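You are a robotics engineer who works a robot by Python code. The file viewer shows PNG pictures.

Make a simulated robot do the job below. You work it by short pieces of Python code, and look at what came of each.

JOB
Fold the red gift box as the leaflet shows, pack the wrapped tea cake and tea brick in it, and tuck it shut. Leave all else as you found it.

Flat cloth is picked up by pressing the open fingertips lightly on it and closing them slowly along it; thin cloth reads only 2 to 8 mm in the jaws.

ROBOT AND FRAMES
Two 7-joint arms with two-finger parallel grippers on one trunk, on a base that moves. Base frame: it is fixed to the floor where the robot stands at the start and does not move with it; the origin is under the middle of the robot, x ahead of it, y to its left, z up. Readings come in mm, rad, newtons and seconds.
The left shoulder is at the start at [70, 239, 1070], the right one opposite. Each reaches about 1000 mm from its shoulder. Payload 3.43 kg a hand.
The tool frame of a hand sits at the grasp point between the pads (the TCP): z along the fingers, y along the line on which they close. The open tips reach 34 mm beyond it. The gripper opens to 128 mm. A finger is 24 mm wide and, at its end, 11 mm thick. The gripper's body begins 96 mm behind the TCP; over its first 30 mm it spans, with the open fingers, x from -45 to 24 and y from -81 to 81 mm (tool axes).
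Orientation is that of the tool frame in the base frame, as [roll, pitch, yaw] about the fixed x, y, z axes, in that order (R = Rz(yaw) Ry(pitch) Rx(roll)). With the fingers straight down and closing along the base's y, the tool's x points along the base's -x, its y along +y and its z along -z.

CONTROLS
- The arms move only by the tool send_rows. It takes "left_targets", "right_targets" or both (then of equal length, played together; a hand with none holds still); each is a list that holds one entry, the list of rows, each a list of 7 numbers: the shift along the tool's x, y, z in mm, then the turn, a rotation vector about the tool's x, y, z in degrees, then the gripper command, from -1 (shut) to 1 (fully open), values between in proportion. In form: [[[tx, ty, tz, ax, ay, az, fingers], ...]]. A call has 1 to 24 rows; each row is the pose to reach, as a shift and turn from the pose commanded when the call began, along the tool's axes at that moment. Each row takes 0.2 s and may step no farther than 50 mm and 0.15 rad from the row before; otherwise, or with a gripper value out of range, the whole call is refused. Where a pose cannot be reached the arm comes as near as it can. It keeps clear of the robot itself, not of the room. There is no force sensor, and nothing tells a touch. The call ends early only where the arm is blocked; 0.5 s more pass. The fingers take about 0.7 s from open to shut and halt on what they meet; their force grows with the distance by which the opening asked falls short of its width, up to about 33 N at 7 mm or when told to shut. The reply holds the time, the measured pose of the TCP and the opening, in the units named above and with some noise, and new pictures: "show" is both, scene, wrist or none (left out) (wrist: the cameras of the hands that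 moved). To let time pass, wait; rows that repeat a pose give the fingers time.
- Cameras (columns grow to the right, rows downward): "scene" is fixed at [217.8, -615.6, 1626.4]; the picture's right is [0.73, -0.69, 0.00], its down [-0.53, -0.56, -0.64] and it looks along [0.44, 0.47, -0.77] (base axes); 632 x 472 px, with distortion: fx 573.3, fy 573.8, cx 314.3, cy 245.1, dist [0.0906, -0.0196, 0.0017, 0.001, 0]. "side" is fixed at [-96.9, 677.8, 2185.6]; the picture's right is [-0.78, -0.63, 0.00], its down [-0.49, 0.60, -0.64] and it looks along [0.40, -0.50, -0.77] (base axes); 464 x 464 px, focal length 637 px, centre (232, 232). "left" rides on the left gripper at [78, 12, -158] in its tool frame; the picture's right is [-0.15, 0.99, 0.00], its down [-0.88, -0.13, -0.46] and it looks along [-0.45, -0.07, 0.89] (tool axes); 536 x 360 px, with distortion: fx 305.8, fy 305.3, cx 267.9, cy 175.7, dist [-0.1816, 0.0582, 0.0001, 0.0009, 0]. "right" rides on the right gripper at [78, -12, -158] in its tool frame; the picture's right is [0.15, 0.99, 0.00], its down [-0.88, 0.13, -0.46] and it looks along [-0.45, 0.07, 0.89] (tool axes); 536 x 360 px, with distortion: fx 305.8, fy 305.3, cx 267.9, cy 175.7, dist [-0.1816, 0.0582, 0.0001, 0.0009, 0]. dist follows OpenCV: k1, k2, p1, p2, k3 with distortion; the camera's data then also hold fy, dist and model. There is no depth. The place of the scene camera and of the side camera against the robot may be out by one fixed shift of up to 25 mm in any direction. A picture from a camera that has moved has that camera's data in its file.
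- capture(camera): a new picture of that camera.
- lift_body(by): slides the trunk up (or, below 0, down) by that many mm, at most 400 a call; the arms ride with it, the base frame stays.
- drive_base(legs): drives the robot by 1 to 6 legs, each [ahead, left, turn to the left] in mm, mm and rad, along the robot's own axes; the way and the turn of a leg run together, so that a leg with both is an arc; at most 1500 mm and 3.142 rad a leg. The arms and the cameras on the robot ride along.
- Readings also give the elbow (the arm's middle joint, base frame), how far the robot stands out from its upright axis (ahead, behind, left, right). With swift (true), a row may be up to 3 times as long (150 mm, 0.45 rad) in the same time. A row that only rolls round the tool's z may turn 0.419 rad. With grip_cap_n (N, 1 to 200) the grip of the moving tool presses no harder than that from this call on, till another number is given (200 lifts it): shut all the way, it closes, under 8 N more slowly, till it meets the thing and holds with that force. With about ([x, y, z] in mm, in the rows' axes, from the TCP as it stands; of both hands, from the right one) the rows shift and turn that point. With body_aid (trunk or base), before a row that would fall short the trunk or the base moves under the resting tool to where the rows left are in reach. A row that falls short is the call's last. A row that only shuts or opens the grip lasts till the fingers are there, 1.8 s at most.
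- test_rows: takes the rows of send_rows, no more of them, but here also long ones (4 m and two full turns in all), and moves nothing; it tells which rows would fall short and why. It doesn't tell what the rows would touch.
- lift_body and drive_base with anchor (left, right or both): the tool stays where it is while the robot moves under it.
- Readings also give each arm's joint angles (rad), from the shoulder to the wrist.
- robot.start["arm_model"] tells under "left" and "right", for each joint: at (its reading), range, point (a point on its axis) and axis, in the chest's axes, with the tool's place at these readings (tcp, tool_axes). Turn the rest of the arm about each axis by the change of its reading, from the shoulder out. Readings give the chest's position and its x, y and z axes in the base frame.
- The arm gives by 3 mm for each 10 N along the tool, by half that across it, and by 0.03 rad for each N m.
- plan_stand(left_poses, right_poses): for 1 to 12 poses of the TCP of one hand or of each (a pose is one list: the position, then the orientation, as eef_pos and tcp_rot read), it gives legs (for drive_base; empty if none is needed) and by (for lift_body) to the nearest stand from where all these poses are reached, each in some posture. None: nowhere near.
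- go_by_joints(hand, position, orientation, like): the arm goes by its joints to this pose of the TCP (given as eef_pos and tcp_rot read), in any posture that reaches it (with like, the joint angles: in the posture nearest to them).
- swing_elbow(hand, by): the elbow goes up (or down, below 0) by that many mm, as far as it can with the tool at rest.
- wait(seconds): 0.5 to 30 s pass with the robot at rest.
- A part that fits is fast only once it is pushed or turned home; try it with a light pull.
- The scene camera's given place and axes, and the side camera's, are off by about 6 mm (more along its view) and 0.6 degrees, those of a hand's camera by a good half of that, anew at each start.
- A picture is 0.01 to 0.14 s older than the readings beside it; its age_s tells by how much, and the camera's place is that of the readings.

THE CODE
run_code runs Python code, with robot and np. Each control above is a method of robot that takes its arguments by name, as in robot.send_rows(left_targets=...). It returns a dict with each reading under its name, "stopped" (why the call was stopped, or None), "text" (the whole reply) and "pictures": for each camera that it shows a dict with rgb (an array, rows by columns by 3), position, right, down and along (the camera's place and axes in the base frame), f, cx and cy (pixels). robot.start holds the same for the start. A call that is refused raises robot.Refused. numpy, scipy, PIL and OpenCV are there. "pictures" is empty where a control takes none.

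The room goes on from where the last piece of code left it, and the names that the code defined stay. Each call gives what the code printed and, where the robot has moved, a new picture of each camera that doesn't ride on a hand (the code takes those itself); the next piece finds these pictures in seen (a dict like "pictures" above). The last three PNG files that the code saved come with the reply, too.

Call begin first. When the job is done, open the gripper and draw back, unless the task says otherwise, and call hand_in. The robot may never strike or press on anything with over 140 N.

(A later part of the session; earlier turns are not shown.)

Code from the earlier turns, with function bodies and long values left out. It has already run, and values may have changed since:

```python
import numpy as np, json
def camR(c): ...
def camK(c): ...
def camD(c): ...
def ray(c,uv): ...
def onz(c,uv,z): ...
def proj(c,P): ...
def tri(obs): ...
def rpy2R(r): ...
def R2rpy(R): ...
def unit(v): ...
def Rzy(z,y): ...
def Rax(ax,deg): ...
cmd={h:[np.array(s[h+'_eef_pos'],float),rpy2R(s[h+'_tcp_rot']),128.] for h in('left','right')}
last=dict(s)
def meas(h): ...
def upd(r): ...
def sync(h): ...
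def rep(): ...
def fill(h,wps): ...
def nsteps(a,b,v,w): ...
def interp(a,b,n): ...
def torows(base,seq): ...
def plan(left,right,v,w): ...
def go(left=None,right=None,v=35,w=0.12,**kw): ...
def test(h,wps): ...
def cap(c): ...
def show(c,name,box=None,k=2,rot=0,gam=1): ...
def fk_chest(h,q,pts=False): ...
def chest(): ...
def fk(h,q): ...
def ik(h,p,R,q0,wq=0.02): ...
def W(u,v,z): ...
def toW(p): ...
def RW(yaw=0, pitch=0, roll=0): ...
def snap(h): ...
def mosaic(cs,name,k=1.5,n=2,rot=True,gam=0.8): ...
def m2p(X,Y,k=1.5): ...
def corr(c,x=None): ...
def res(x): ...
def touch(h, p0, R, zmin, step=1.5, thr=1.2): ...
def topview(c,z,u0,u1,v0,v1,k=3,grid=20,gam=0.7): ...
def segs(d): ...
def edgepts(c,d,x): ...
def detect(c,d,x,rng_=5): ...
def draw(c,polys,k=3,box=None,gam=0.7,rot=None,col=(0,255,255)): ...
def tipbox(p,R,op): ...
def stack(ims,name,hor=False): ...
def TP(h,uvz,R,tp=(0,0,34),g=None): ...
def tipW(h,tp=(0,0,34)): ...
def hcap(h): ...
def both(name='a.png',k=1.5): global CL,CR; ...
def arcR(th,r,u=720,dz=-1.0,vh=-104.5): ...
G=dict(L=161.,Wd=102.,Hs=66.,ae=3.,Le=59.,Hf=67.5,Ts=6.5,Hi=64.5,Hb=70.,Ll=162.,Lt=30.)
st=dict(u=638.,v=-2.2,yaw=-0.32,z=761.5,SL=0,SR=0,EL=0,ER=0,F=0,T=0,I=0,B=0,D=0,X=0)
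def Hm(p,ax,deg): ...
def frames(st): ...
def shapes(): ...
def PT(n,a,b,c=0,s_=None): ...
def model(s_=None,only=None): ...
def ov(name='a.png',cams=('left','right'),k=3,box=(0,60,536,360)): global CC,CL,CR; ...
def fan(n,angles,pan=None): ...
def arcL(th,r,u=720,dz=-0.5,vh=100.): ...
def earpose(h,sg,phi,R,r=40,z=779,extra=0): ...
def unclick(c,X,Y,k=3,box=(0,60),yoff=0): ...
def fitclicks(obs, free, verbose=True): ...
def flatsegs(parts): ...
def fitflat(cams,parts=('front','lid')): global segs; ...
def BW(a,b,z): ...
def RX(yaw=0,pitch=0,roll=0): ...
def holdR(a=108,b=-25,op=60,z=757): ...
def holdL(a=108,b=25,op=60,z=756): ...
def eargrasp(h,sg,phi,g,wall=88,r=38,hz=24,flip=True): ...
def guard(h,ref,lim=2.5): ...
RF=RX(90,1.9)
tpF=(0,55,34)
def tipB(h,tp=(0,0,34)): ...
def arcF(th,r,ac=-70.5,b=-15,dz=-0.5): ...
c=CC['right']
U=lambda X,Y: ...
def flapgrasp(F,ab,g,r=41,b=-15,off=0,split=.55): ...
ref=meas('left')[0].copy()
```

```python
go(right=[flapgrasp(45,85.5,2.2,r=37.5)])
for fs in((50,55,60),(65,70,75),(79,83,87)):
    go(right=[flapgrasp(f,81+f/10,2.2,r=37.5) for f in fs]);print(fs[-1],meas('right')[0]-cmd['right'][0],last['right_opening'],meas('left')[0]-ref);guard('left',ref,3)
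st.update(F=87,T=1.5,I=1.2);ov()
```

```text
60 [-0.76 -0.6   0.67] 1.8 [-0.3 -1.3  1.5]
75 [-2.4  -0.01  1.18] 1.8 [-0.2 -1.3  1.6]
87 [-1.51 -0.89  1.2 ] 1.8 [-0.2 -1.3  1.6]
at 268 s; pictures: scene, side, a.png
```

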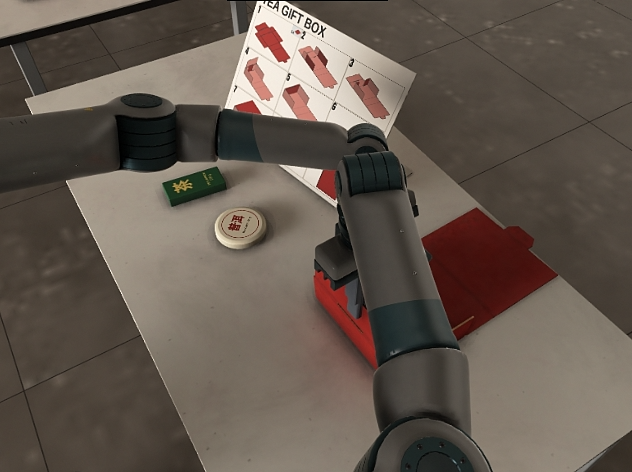

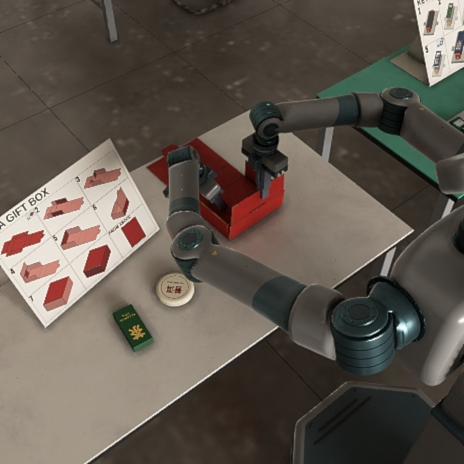

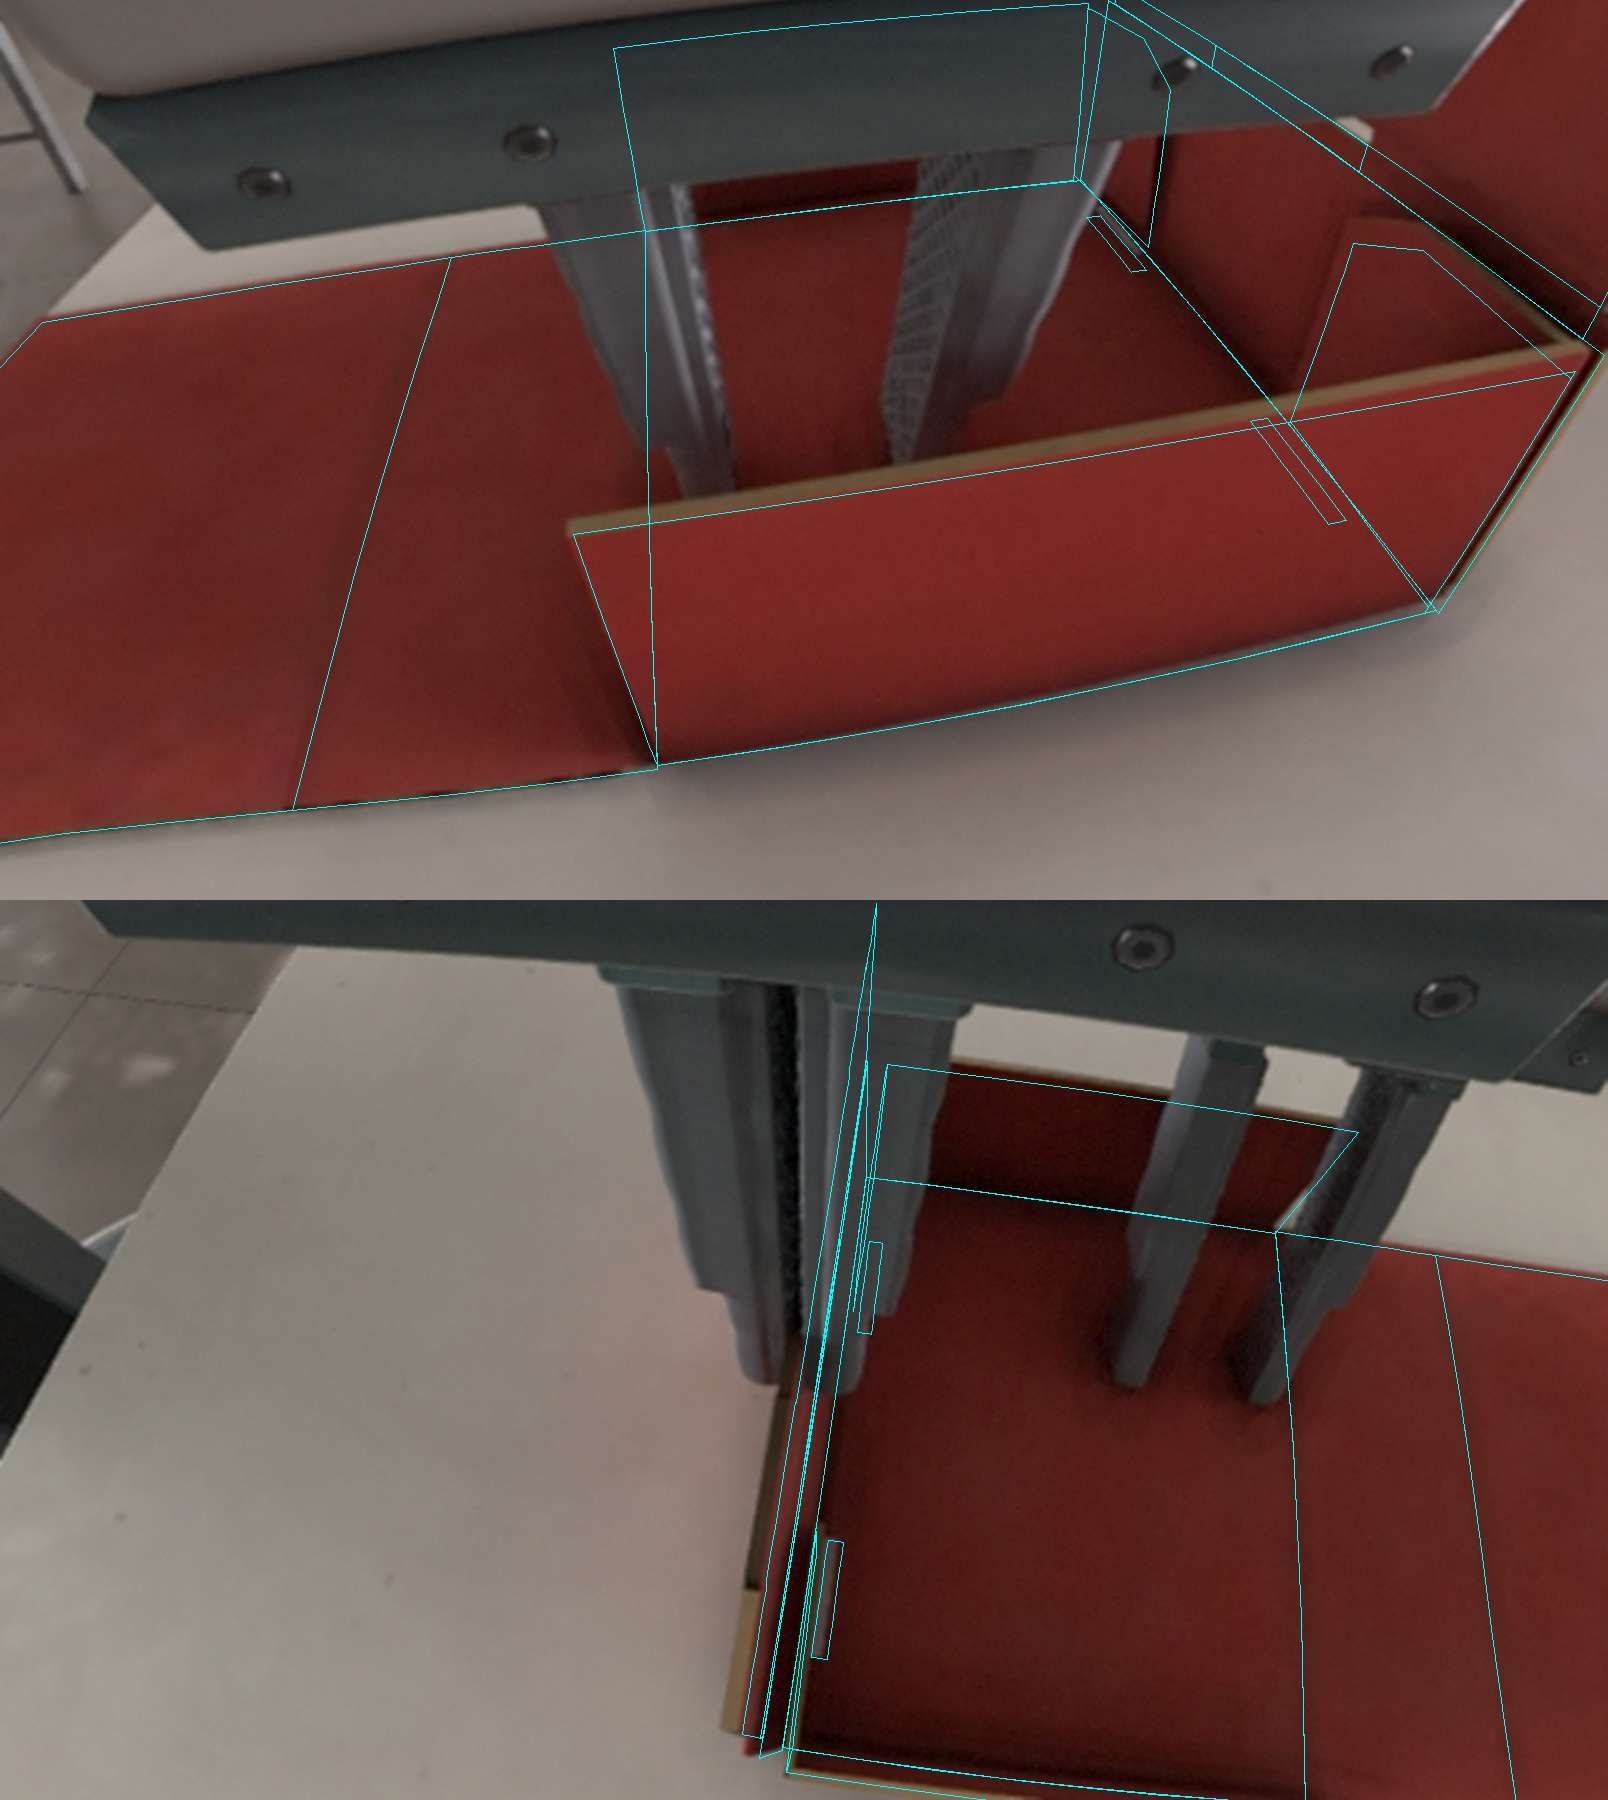

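```python
go(right=[flapgrasp(87,90,2.2,r=34.5),flapgrasp(91,92,2.2,r=34.5)],v=4);print(meas('right')[0]-cmd['right'][0],meas('left')[0]-ref)
upd(robot.wait(seconds=1))
go(right=[flapgrasp(88,90,12,r=34.5)]);upd(robot.wait(seconds=0.5))
go(right=[flapgrasp(f,ab,g,r=r_) for f,ab,g,r_ in((80,85,20,38),(70,78,30,42),(60,70,40,45),(50,62,50,48),(48,60,60,50))],v=10,w=0.08)
go(right=[flapgrasp(48,60,60,r=90),TP('right',BW(-100,-30,900),RX(90),(0,0,34),80)],v=20)
st.update(F=50,T=5,I=0);ov()
```

```text
[ 0.17 -1.11  2.15] [ 0.3 -1.4  0.3]
at 277 s; pictures: scene, side, a.png
```

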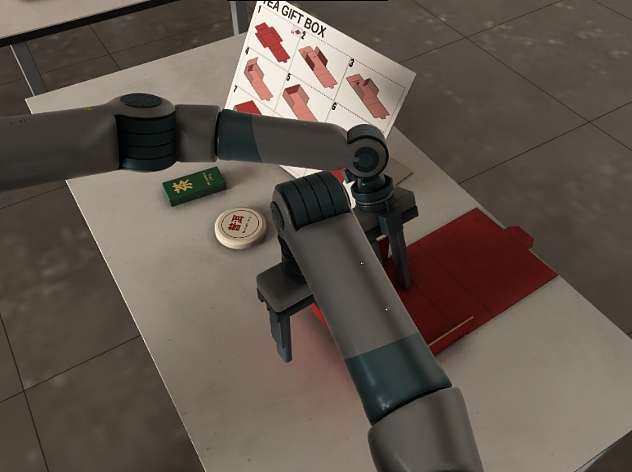

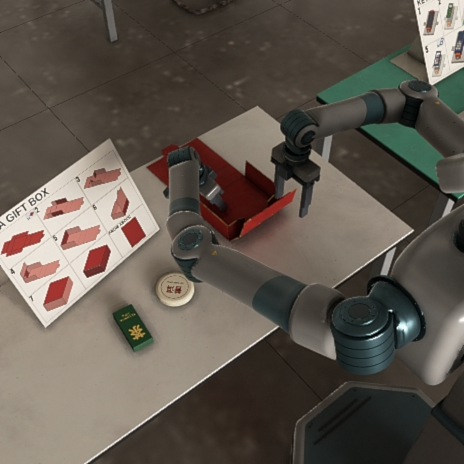

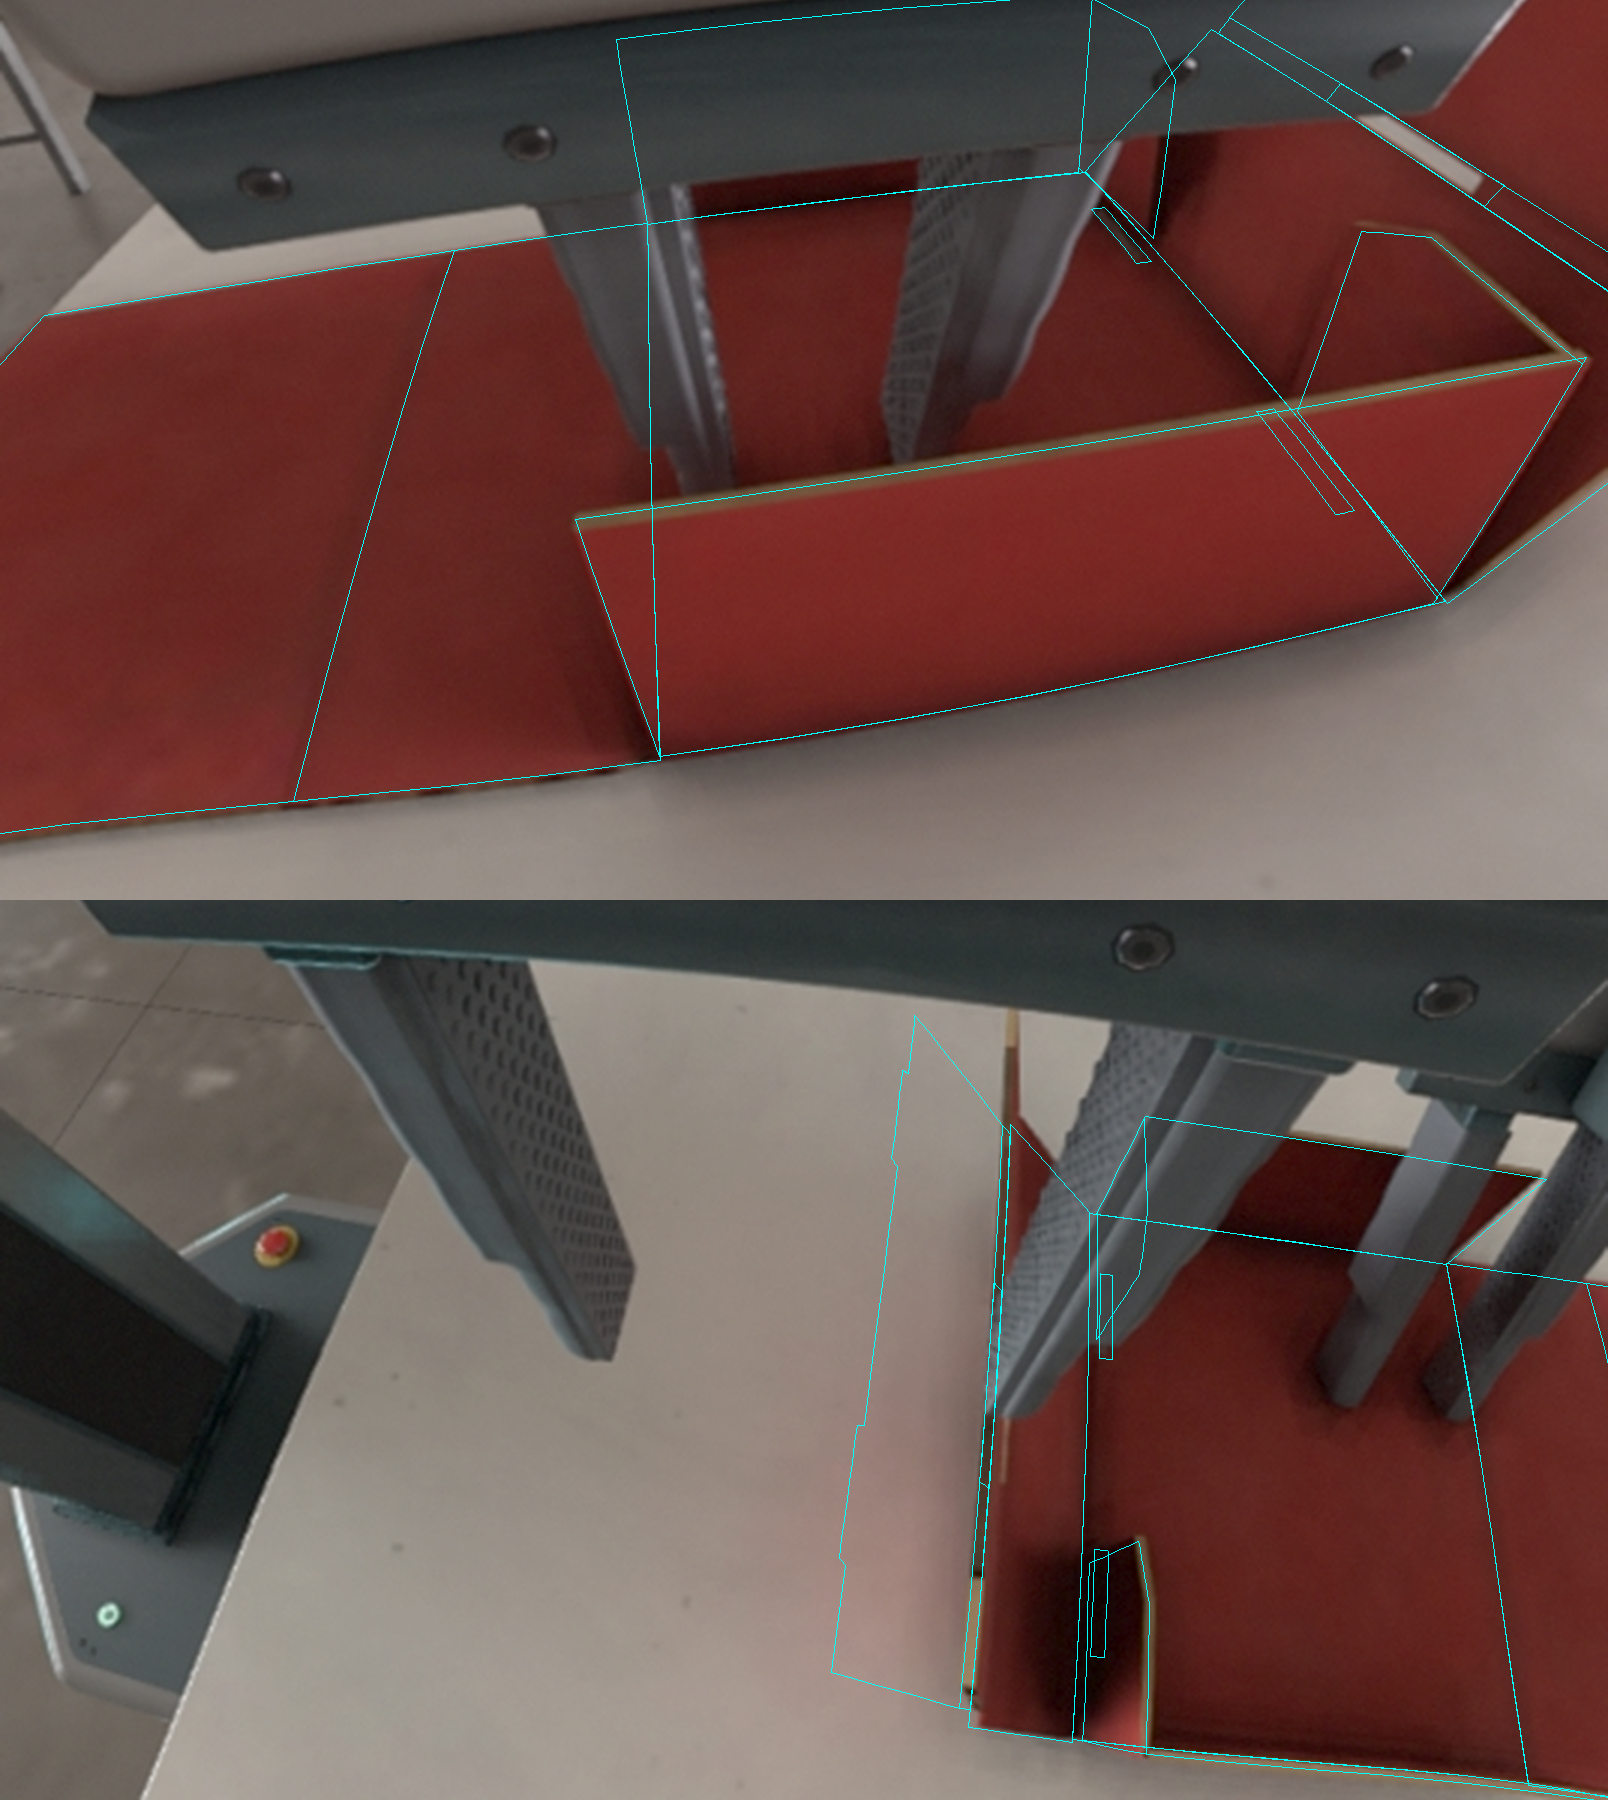

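```python
c=CC['right'];st.update(T=10,I=13)
fitclicks([(c,U(978,1728),'F',-67.5,-103),(c,U(1020,1115),'F',-67.5,103)],['F'])
fitclicks([(c,U(970,1688),'I',-138.5,-96),(c,U(977,1578),'I',-138.5,-72),(c,U(1011,1047),'I',-138.5,72)],['I'])
poly=np.array([(0,0),(5,0),(8.5,2),(10,7),(10.5,25)],float)
def chain2(F,T,I,r):
    d=lambda x:np.array([-np.cos(np.radians(x)),np.sin(np.radians(x))])
    p=G['Hf']*d(F)+G['Ts']*d(F+T)+r*d(F+T+I);al=np.radians(F+T+I);n=np.array([-np.sin(al),-np.cos(al)])
    return p+1.5*n,n
def fartip(F,psi,r,extra=0,split=.52):
    C,n=chain2(F,psi*split,psi*(1-split),r);return C+extra*n-poly[np.argmin(poly@n)]
def rollpose(tip,g,b=-18,roll=6):
    return TP('right',BW(tip[0],b,762+tip[1]),RX(90,0,roll),(0,-g/2,34),g)
for q in[(53,23,44),(62,33,44),(72,44,44),(81,55,44),(88,65,44),(88,80,44),(88,95,44),(88,110,44),(89,130,44),(90,150,44),(90,165,43),(90,180,42)]: print(q,fartip(*q))
t0=fartip(st['F'],st['T']+st['I'],46,extra=14)
go(right=[rollpose((t0[0],140),80),rollpose(t0,80)],v=20)
go(right=[rollpose(fartip(*q),80) for q in[(54,25,46),(58,29,46),(62,33,45),(67,38,45),(72,44,44),(77,50,44),(81,55,44),(85,60,44),(87,66,44)]],v=8)
print(meas('right')[0]-cmd['right'][0],meas('left')[0]-ref)
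st.update(F=87,T=34,I=32);ov()
```

```text
{'F': 53.3} res [-0.5 -0.3  0.3 -1.8]
{'I': 15.8} res [ 0.4  0.3 -0.7  1.8  0.1 -2.8]
(53, 23, 44) [-65.97  77.13]
(62, 33, 44) [-40.57 102.95]
(72, 44, 44) [-10.87 108.88]
(81, 55, 44) [ 13.73 102.44]
(88, 65, 44) [34.59 94.3 ]
(88, 80, 44) [39.51 83.08]
(88, 95, 44) [46.45 71.05]
(88, 110, 44) [45.29 59.  ]
(89, 130, 44) [39.93 43.55]
(90, 150, 44) [29.66 31.5 ]
(90, 165, 43) [19.06 26.83]
(90, 180, 42) [ 7.99 25.09]
[-1.32  0.56  0.71] [ 0.4 -1.5  0.1]
at 283 s; pictures: scene, side, a.png
```

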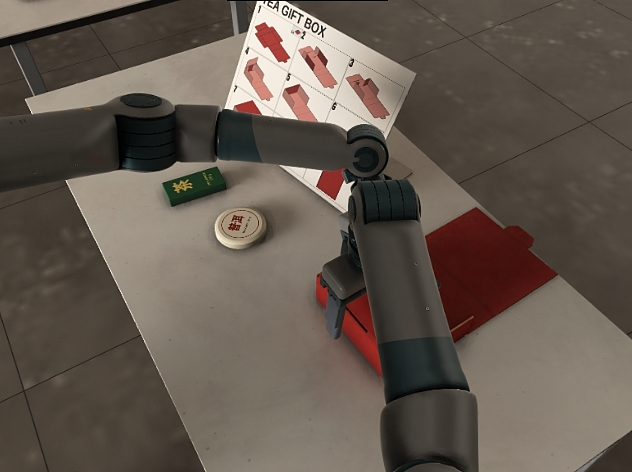

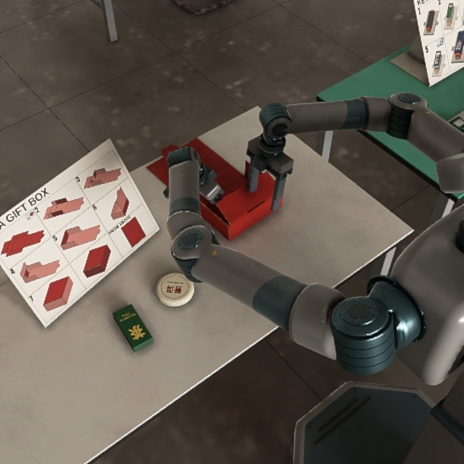

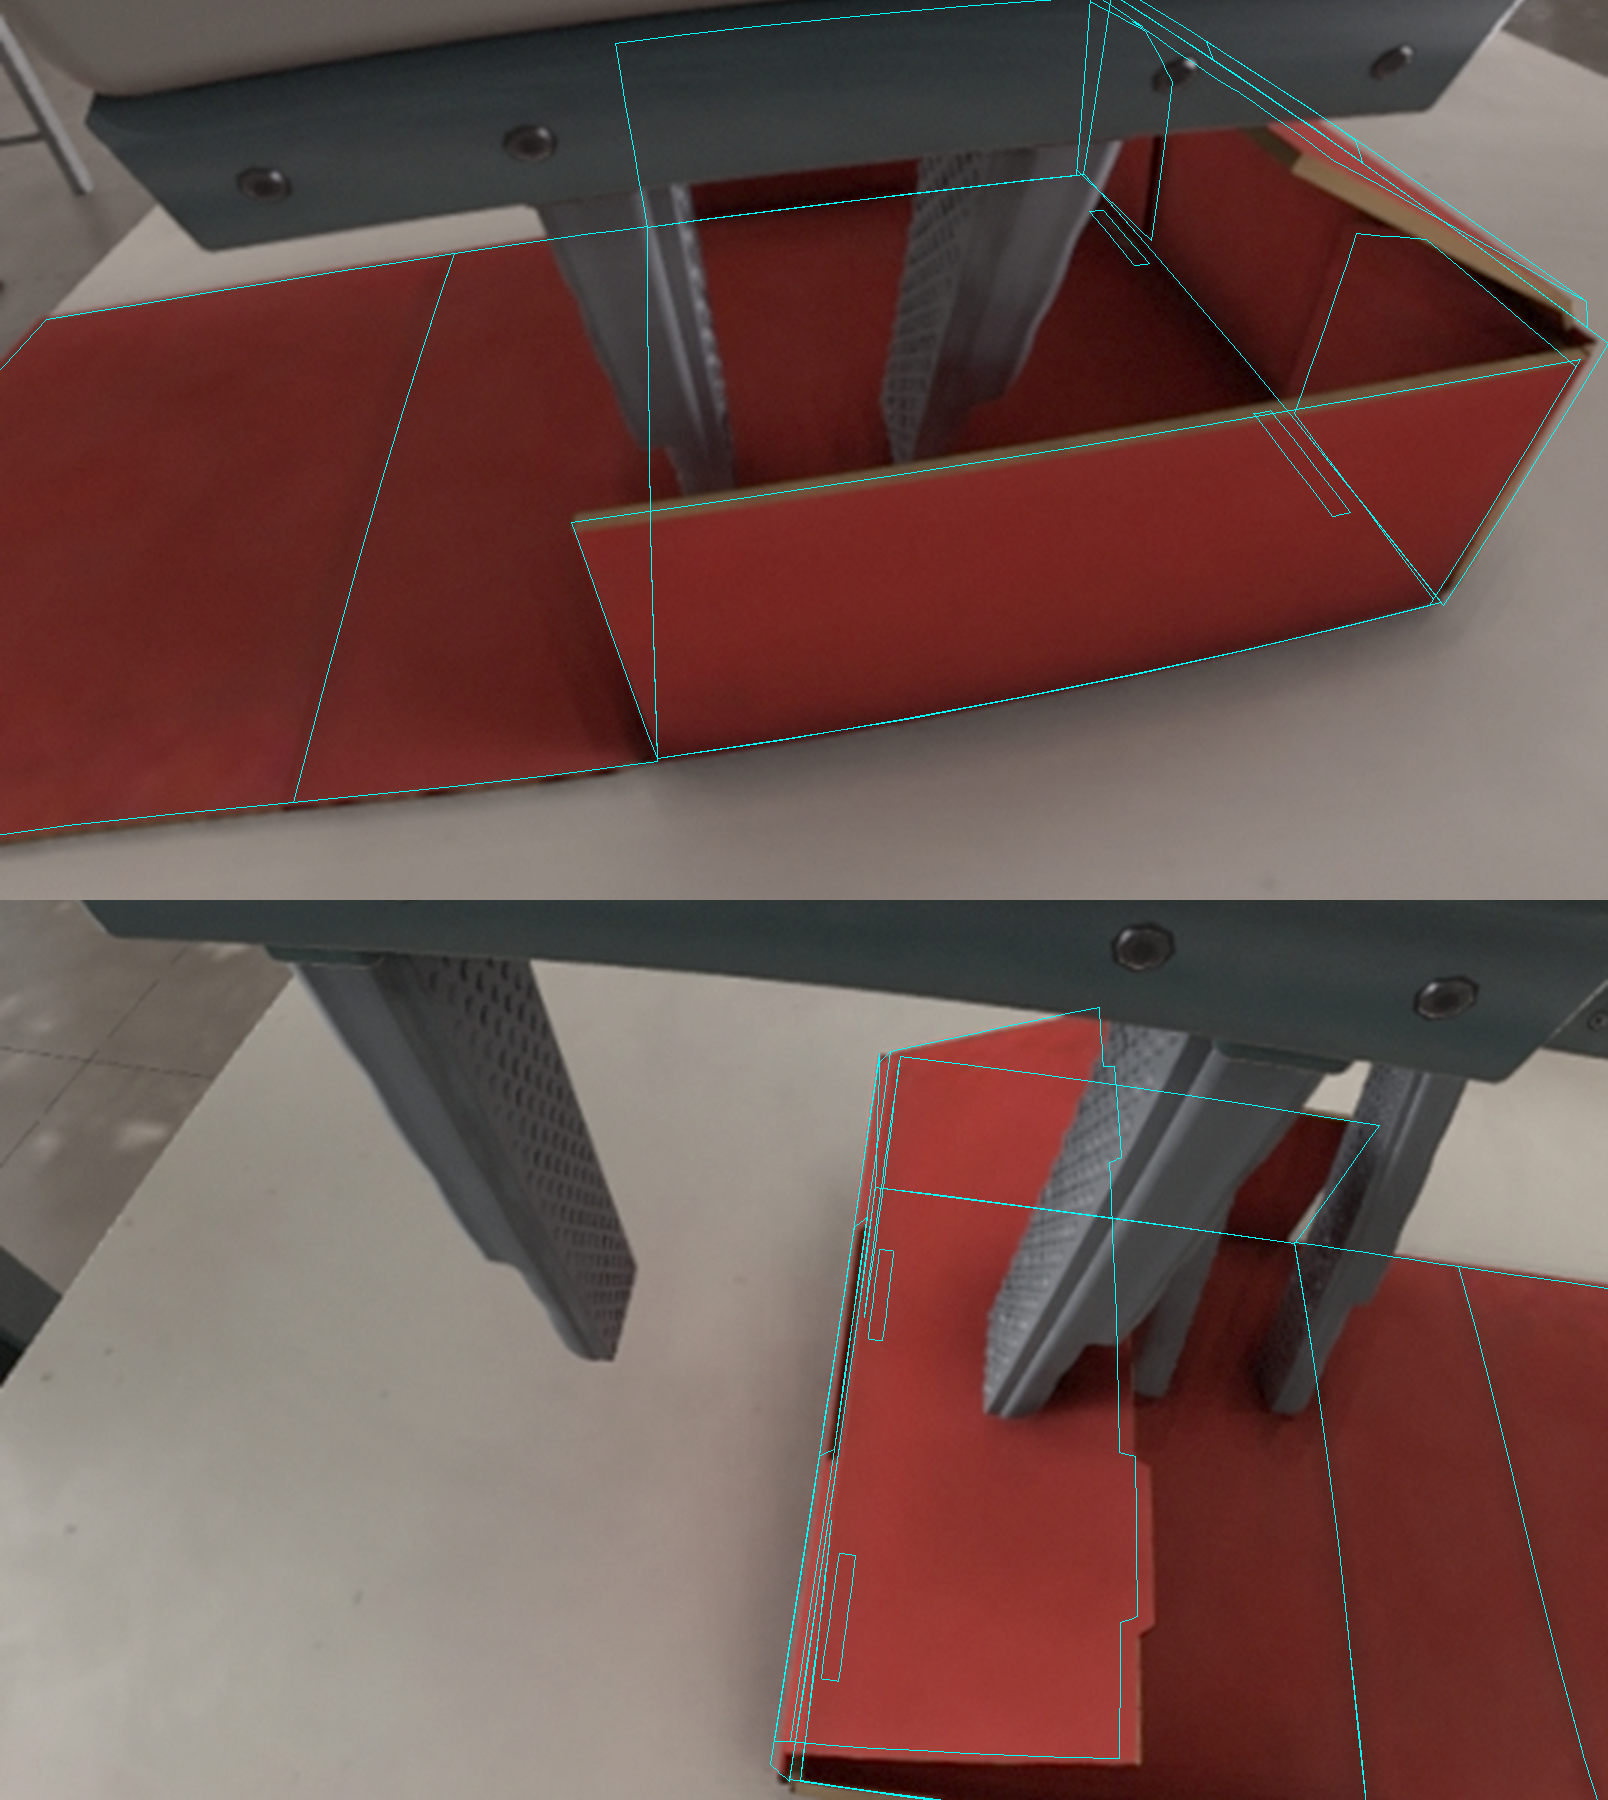

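```python
go(right=[rollpose(fartip(*q),g) for q,g in[((88,73,44),80),((89,80,44),80),((89,88,44),80),((89,96,44),78),((89,104,44),74),((89,112,44),68)]],v=8)
print(tipB('right',(0,-34,34)),meas('right')[0]-cmd['right'][0],meas('left')[0]-ref)
st.update(F=89,T=58,I=54);ov()
```

```text
[ 46.48 -17.82 821.99] [ 0.39 -0.02  3.15] [ 0.4 -1.5  0. ]
at 285 s; pictures: scene, side, a.png
```

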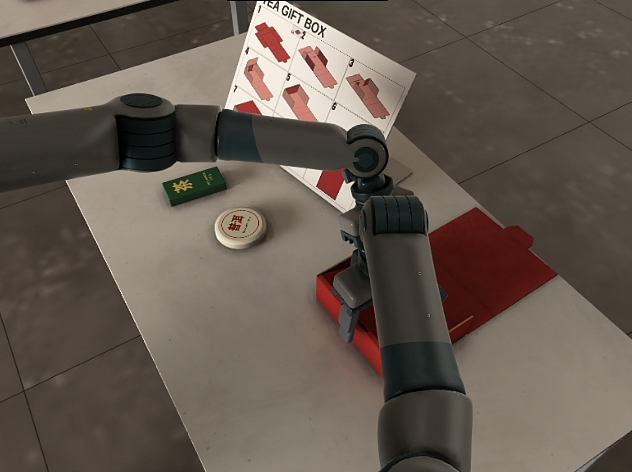

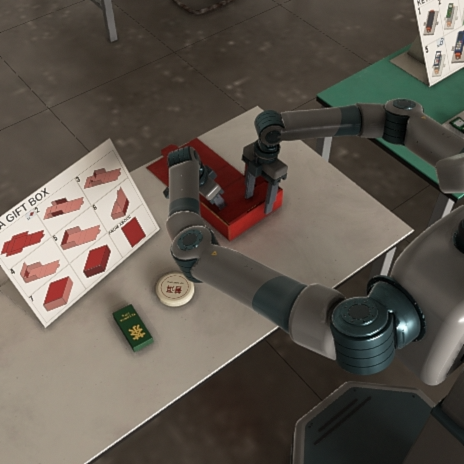

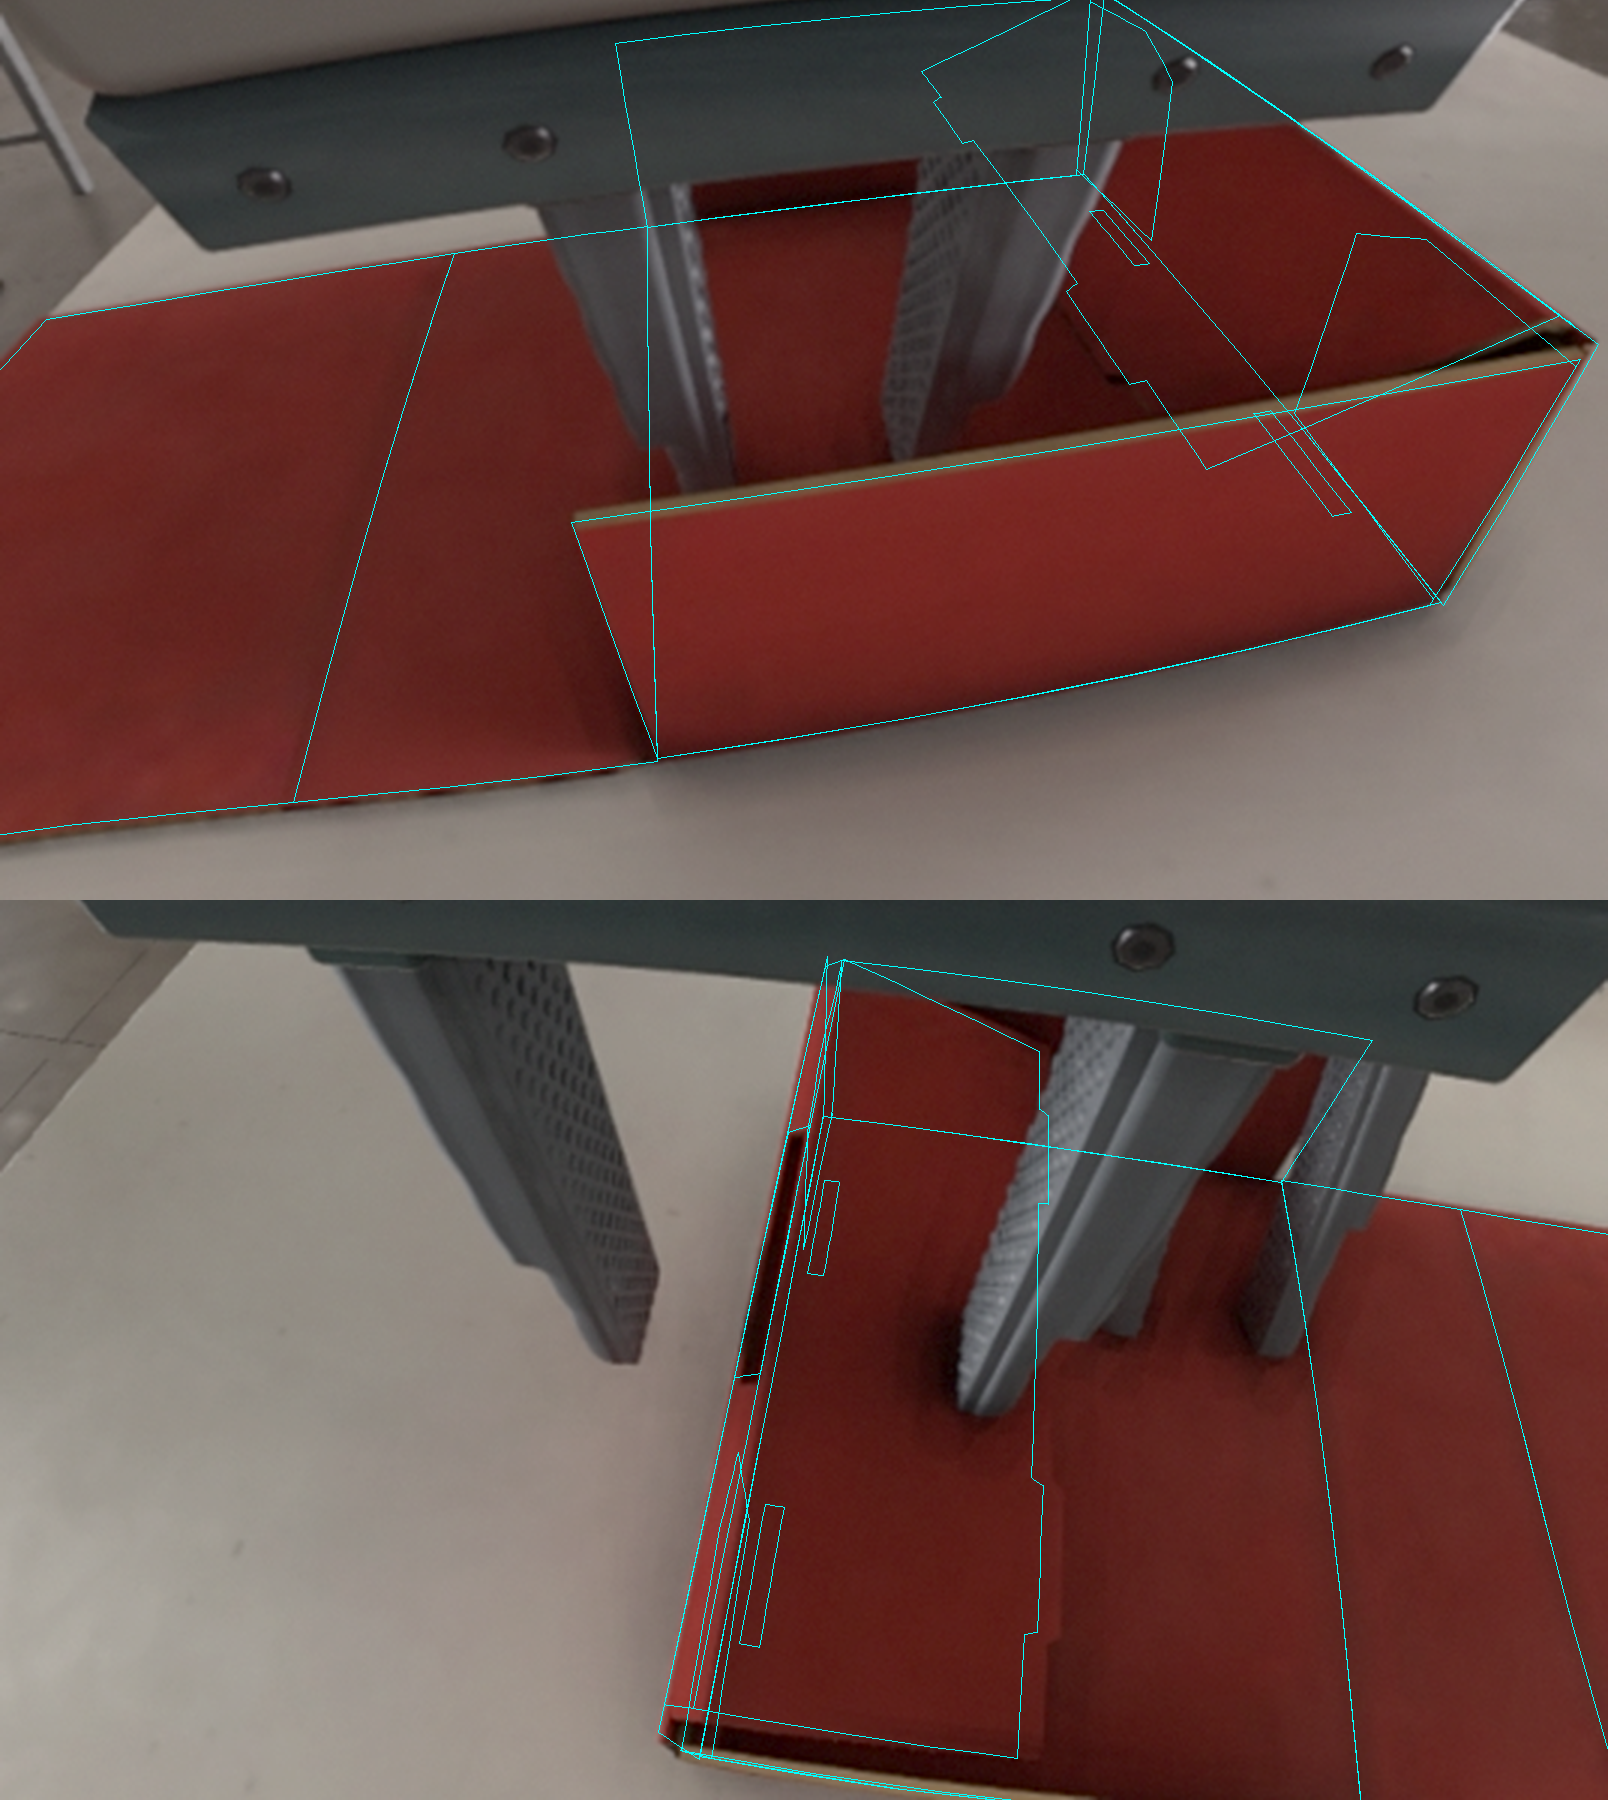

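```python
def rollstep(psi,r,an,F=90):
    t=fartip(F,psi,r,split=.55);g=t[0]-an
    go(right=[rollpose(t,g)],v=8);print(psi,t,g,'|',tipB('right',(0,-last['right_opening']/2,34)),last['right_opening'],meas('right')[0]-cmd['right'][0],meas('left')[0]-ref);guard('left',ref,4)
for q in[(119,44,-14),(126,44,-8),(133,44,-4),(140,43.5,-2.5),(147,43,-2),(153,42.5,-2)]: rollstep(*q)
st.update(F=90,T=85,I=68);ov()
```

```text
119 [45.12 50.18] 59.122875280527175 | [ 46.94 -17.03 814.06] 59.1 [1.88 0.68 1.81] [ 0.4 -1.5  0. ]
126 [42.56 45.15] 50.55881183133053 | [ 43.2  -17.41 808.41] 50.3 [0.69 0.26 1.14] [ 0.4 -1.5  0. ]
133 [39.42 40.47] 43.423495295259954 | [ 39.91 -17.45 804.8 ] 43.4 [0.26 0.33 2.11] [ 0.4 -1.5  0. ]
140 [35.44 36.6 ] 37.943733107146954 | [ 35.25 -17.81 800.38] 36.5 [0.38 0.02 1.68] [ 0.3 -1.5  0. ]
147 [31.09 33.29] 33.094774534514784 | [ 32.63 -17.63 798.63] 32.9 [1.58 0.31 3.3 ] [ 0.4 -1.5  0. ]
153 [27.1  30.98] 29.097254946664513 | [ 28.1  -18.46 794.49] 29.2 [ 0.85 -0.61  1.51] [ 0.4 -1.5  0. ]
at 291 s; pictures: scene, side, a.png
```

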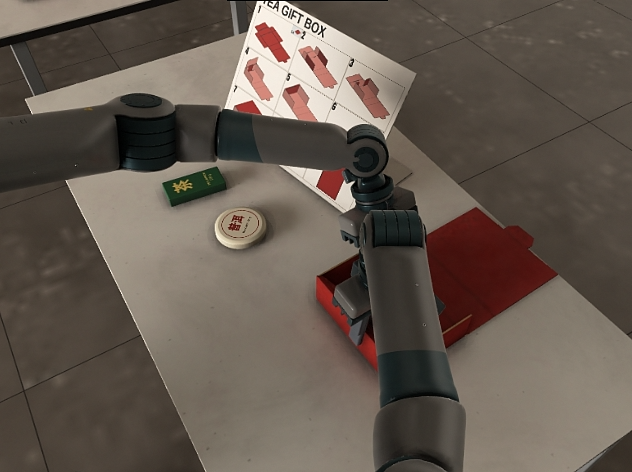

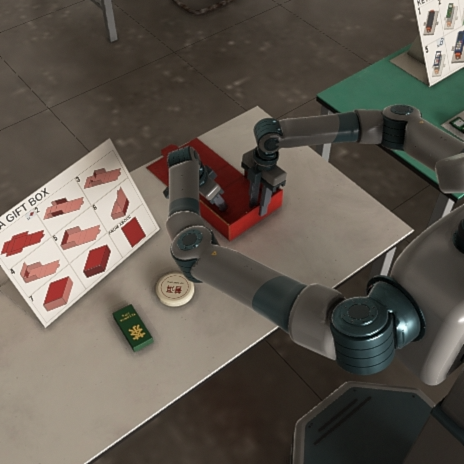

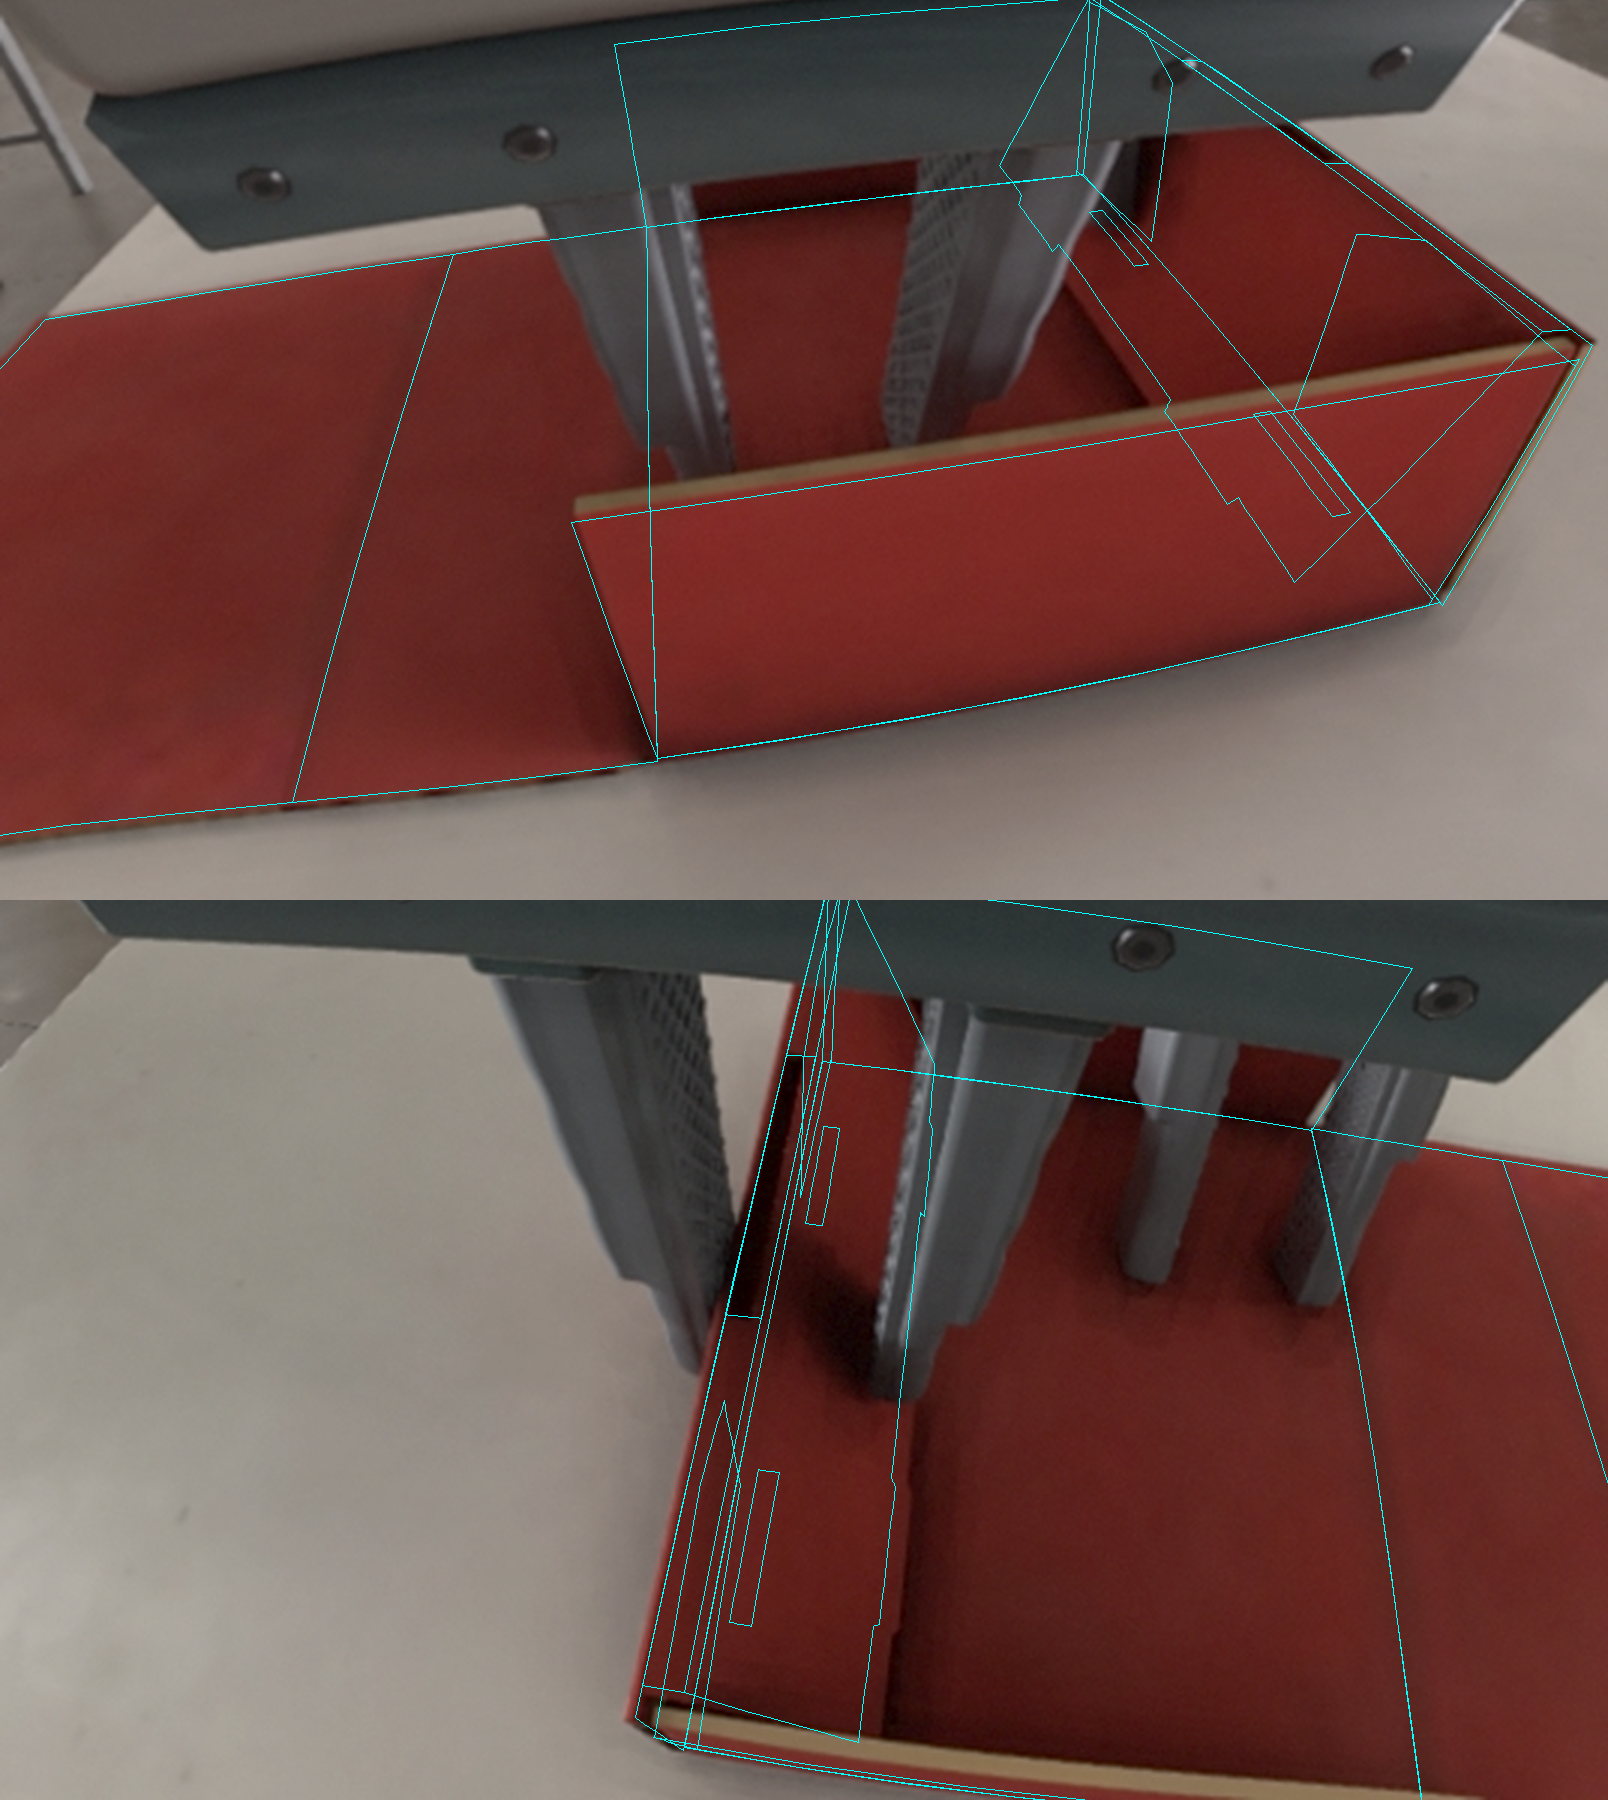

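```python
for q in[(158,41,-2),(163,39.5,-2),(168,38,-2),(172,37,-2)]: rollstep(*q)
st.update(F=90,T=90,I=80);ov()
```

```text
158 [23.24 30.4 ] 25.240134469022955 | [ 24.14 -17.98 793.72] 24.5 [ 1.16 -0.13  1.29] [ 0.5 -1.4  0. ]
163 [19.48 30.2 ] 21.483018195059532 | [ 20.68 -17.73 793.74] 22.0 [0.81 0.17 1.48] [ 0.5 -1.4  0. ]
168 [15.86 30.37] 17.862164047818155 | [ 20.4  -18.46 794.9 ] 21.0 [ 2.5  -0.93  2.42] [ 0.1 -1.4  0. ]
172 [13.11 30.55] 15.113869548600393 | [ 18.05 -18.18 793.97] 19.8 [ 1.95 -0.55  1.24] [-0.1 -1.4  0. ]
at 293 s; pictures: scene, side, a.png
```

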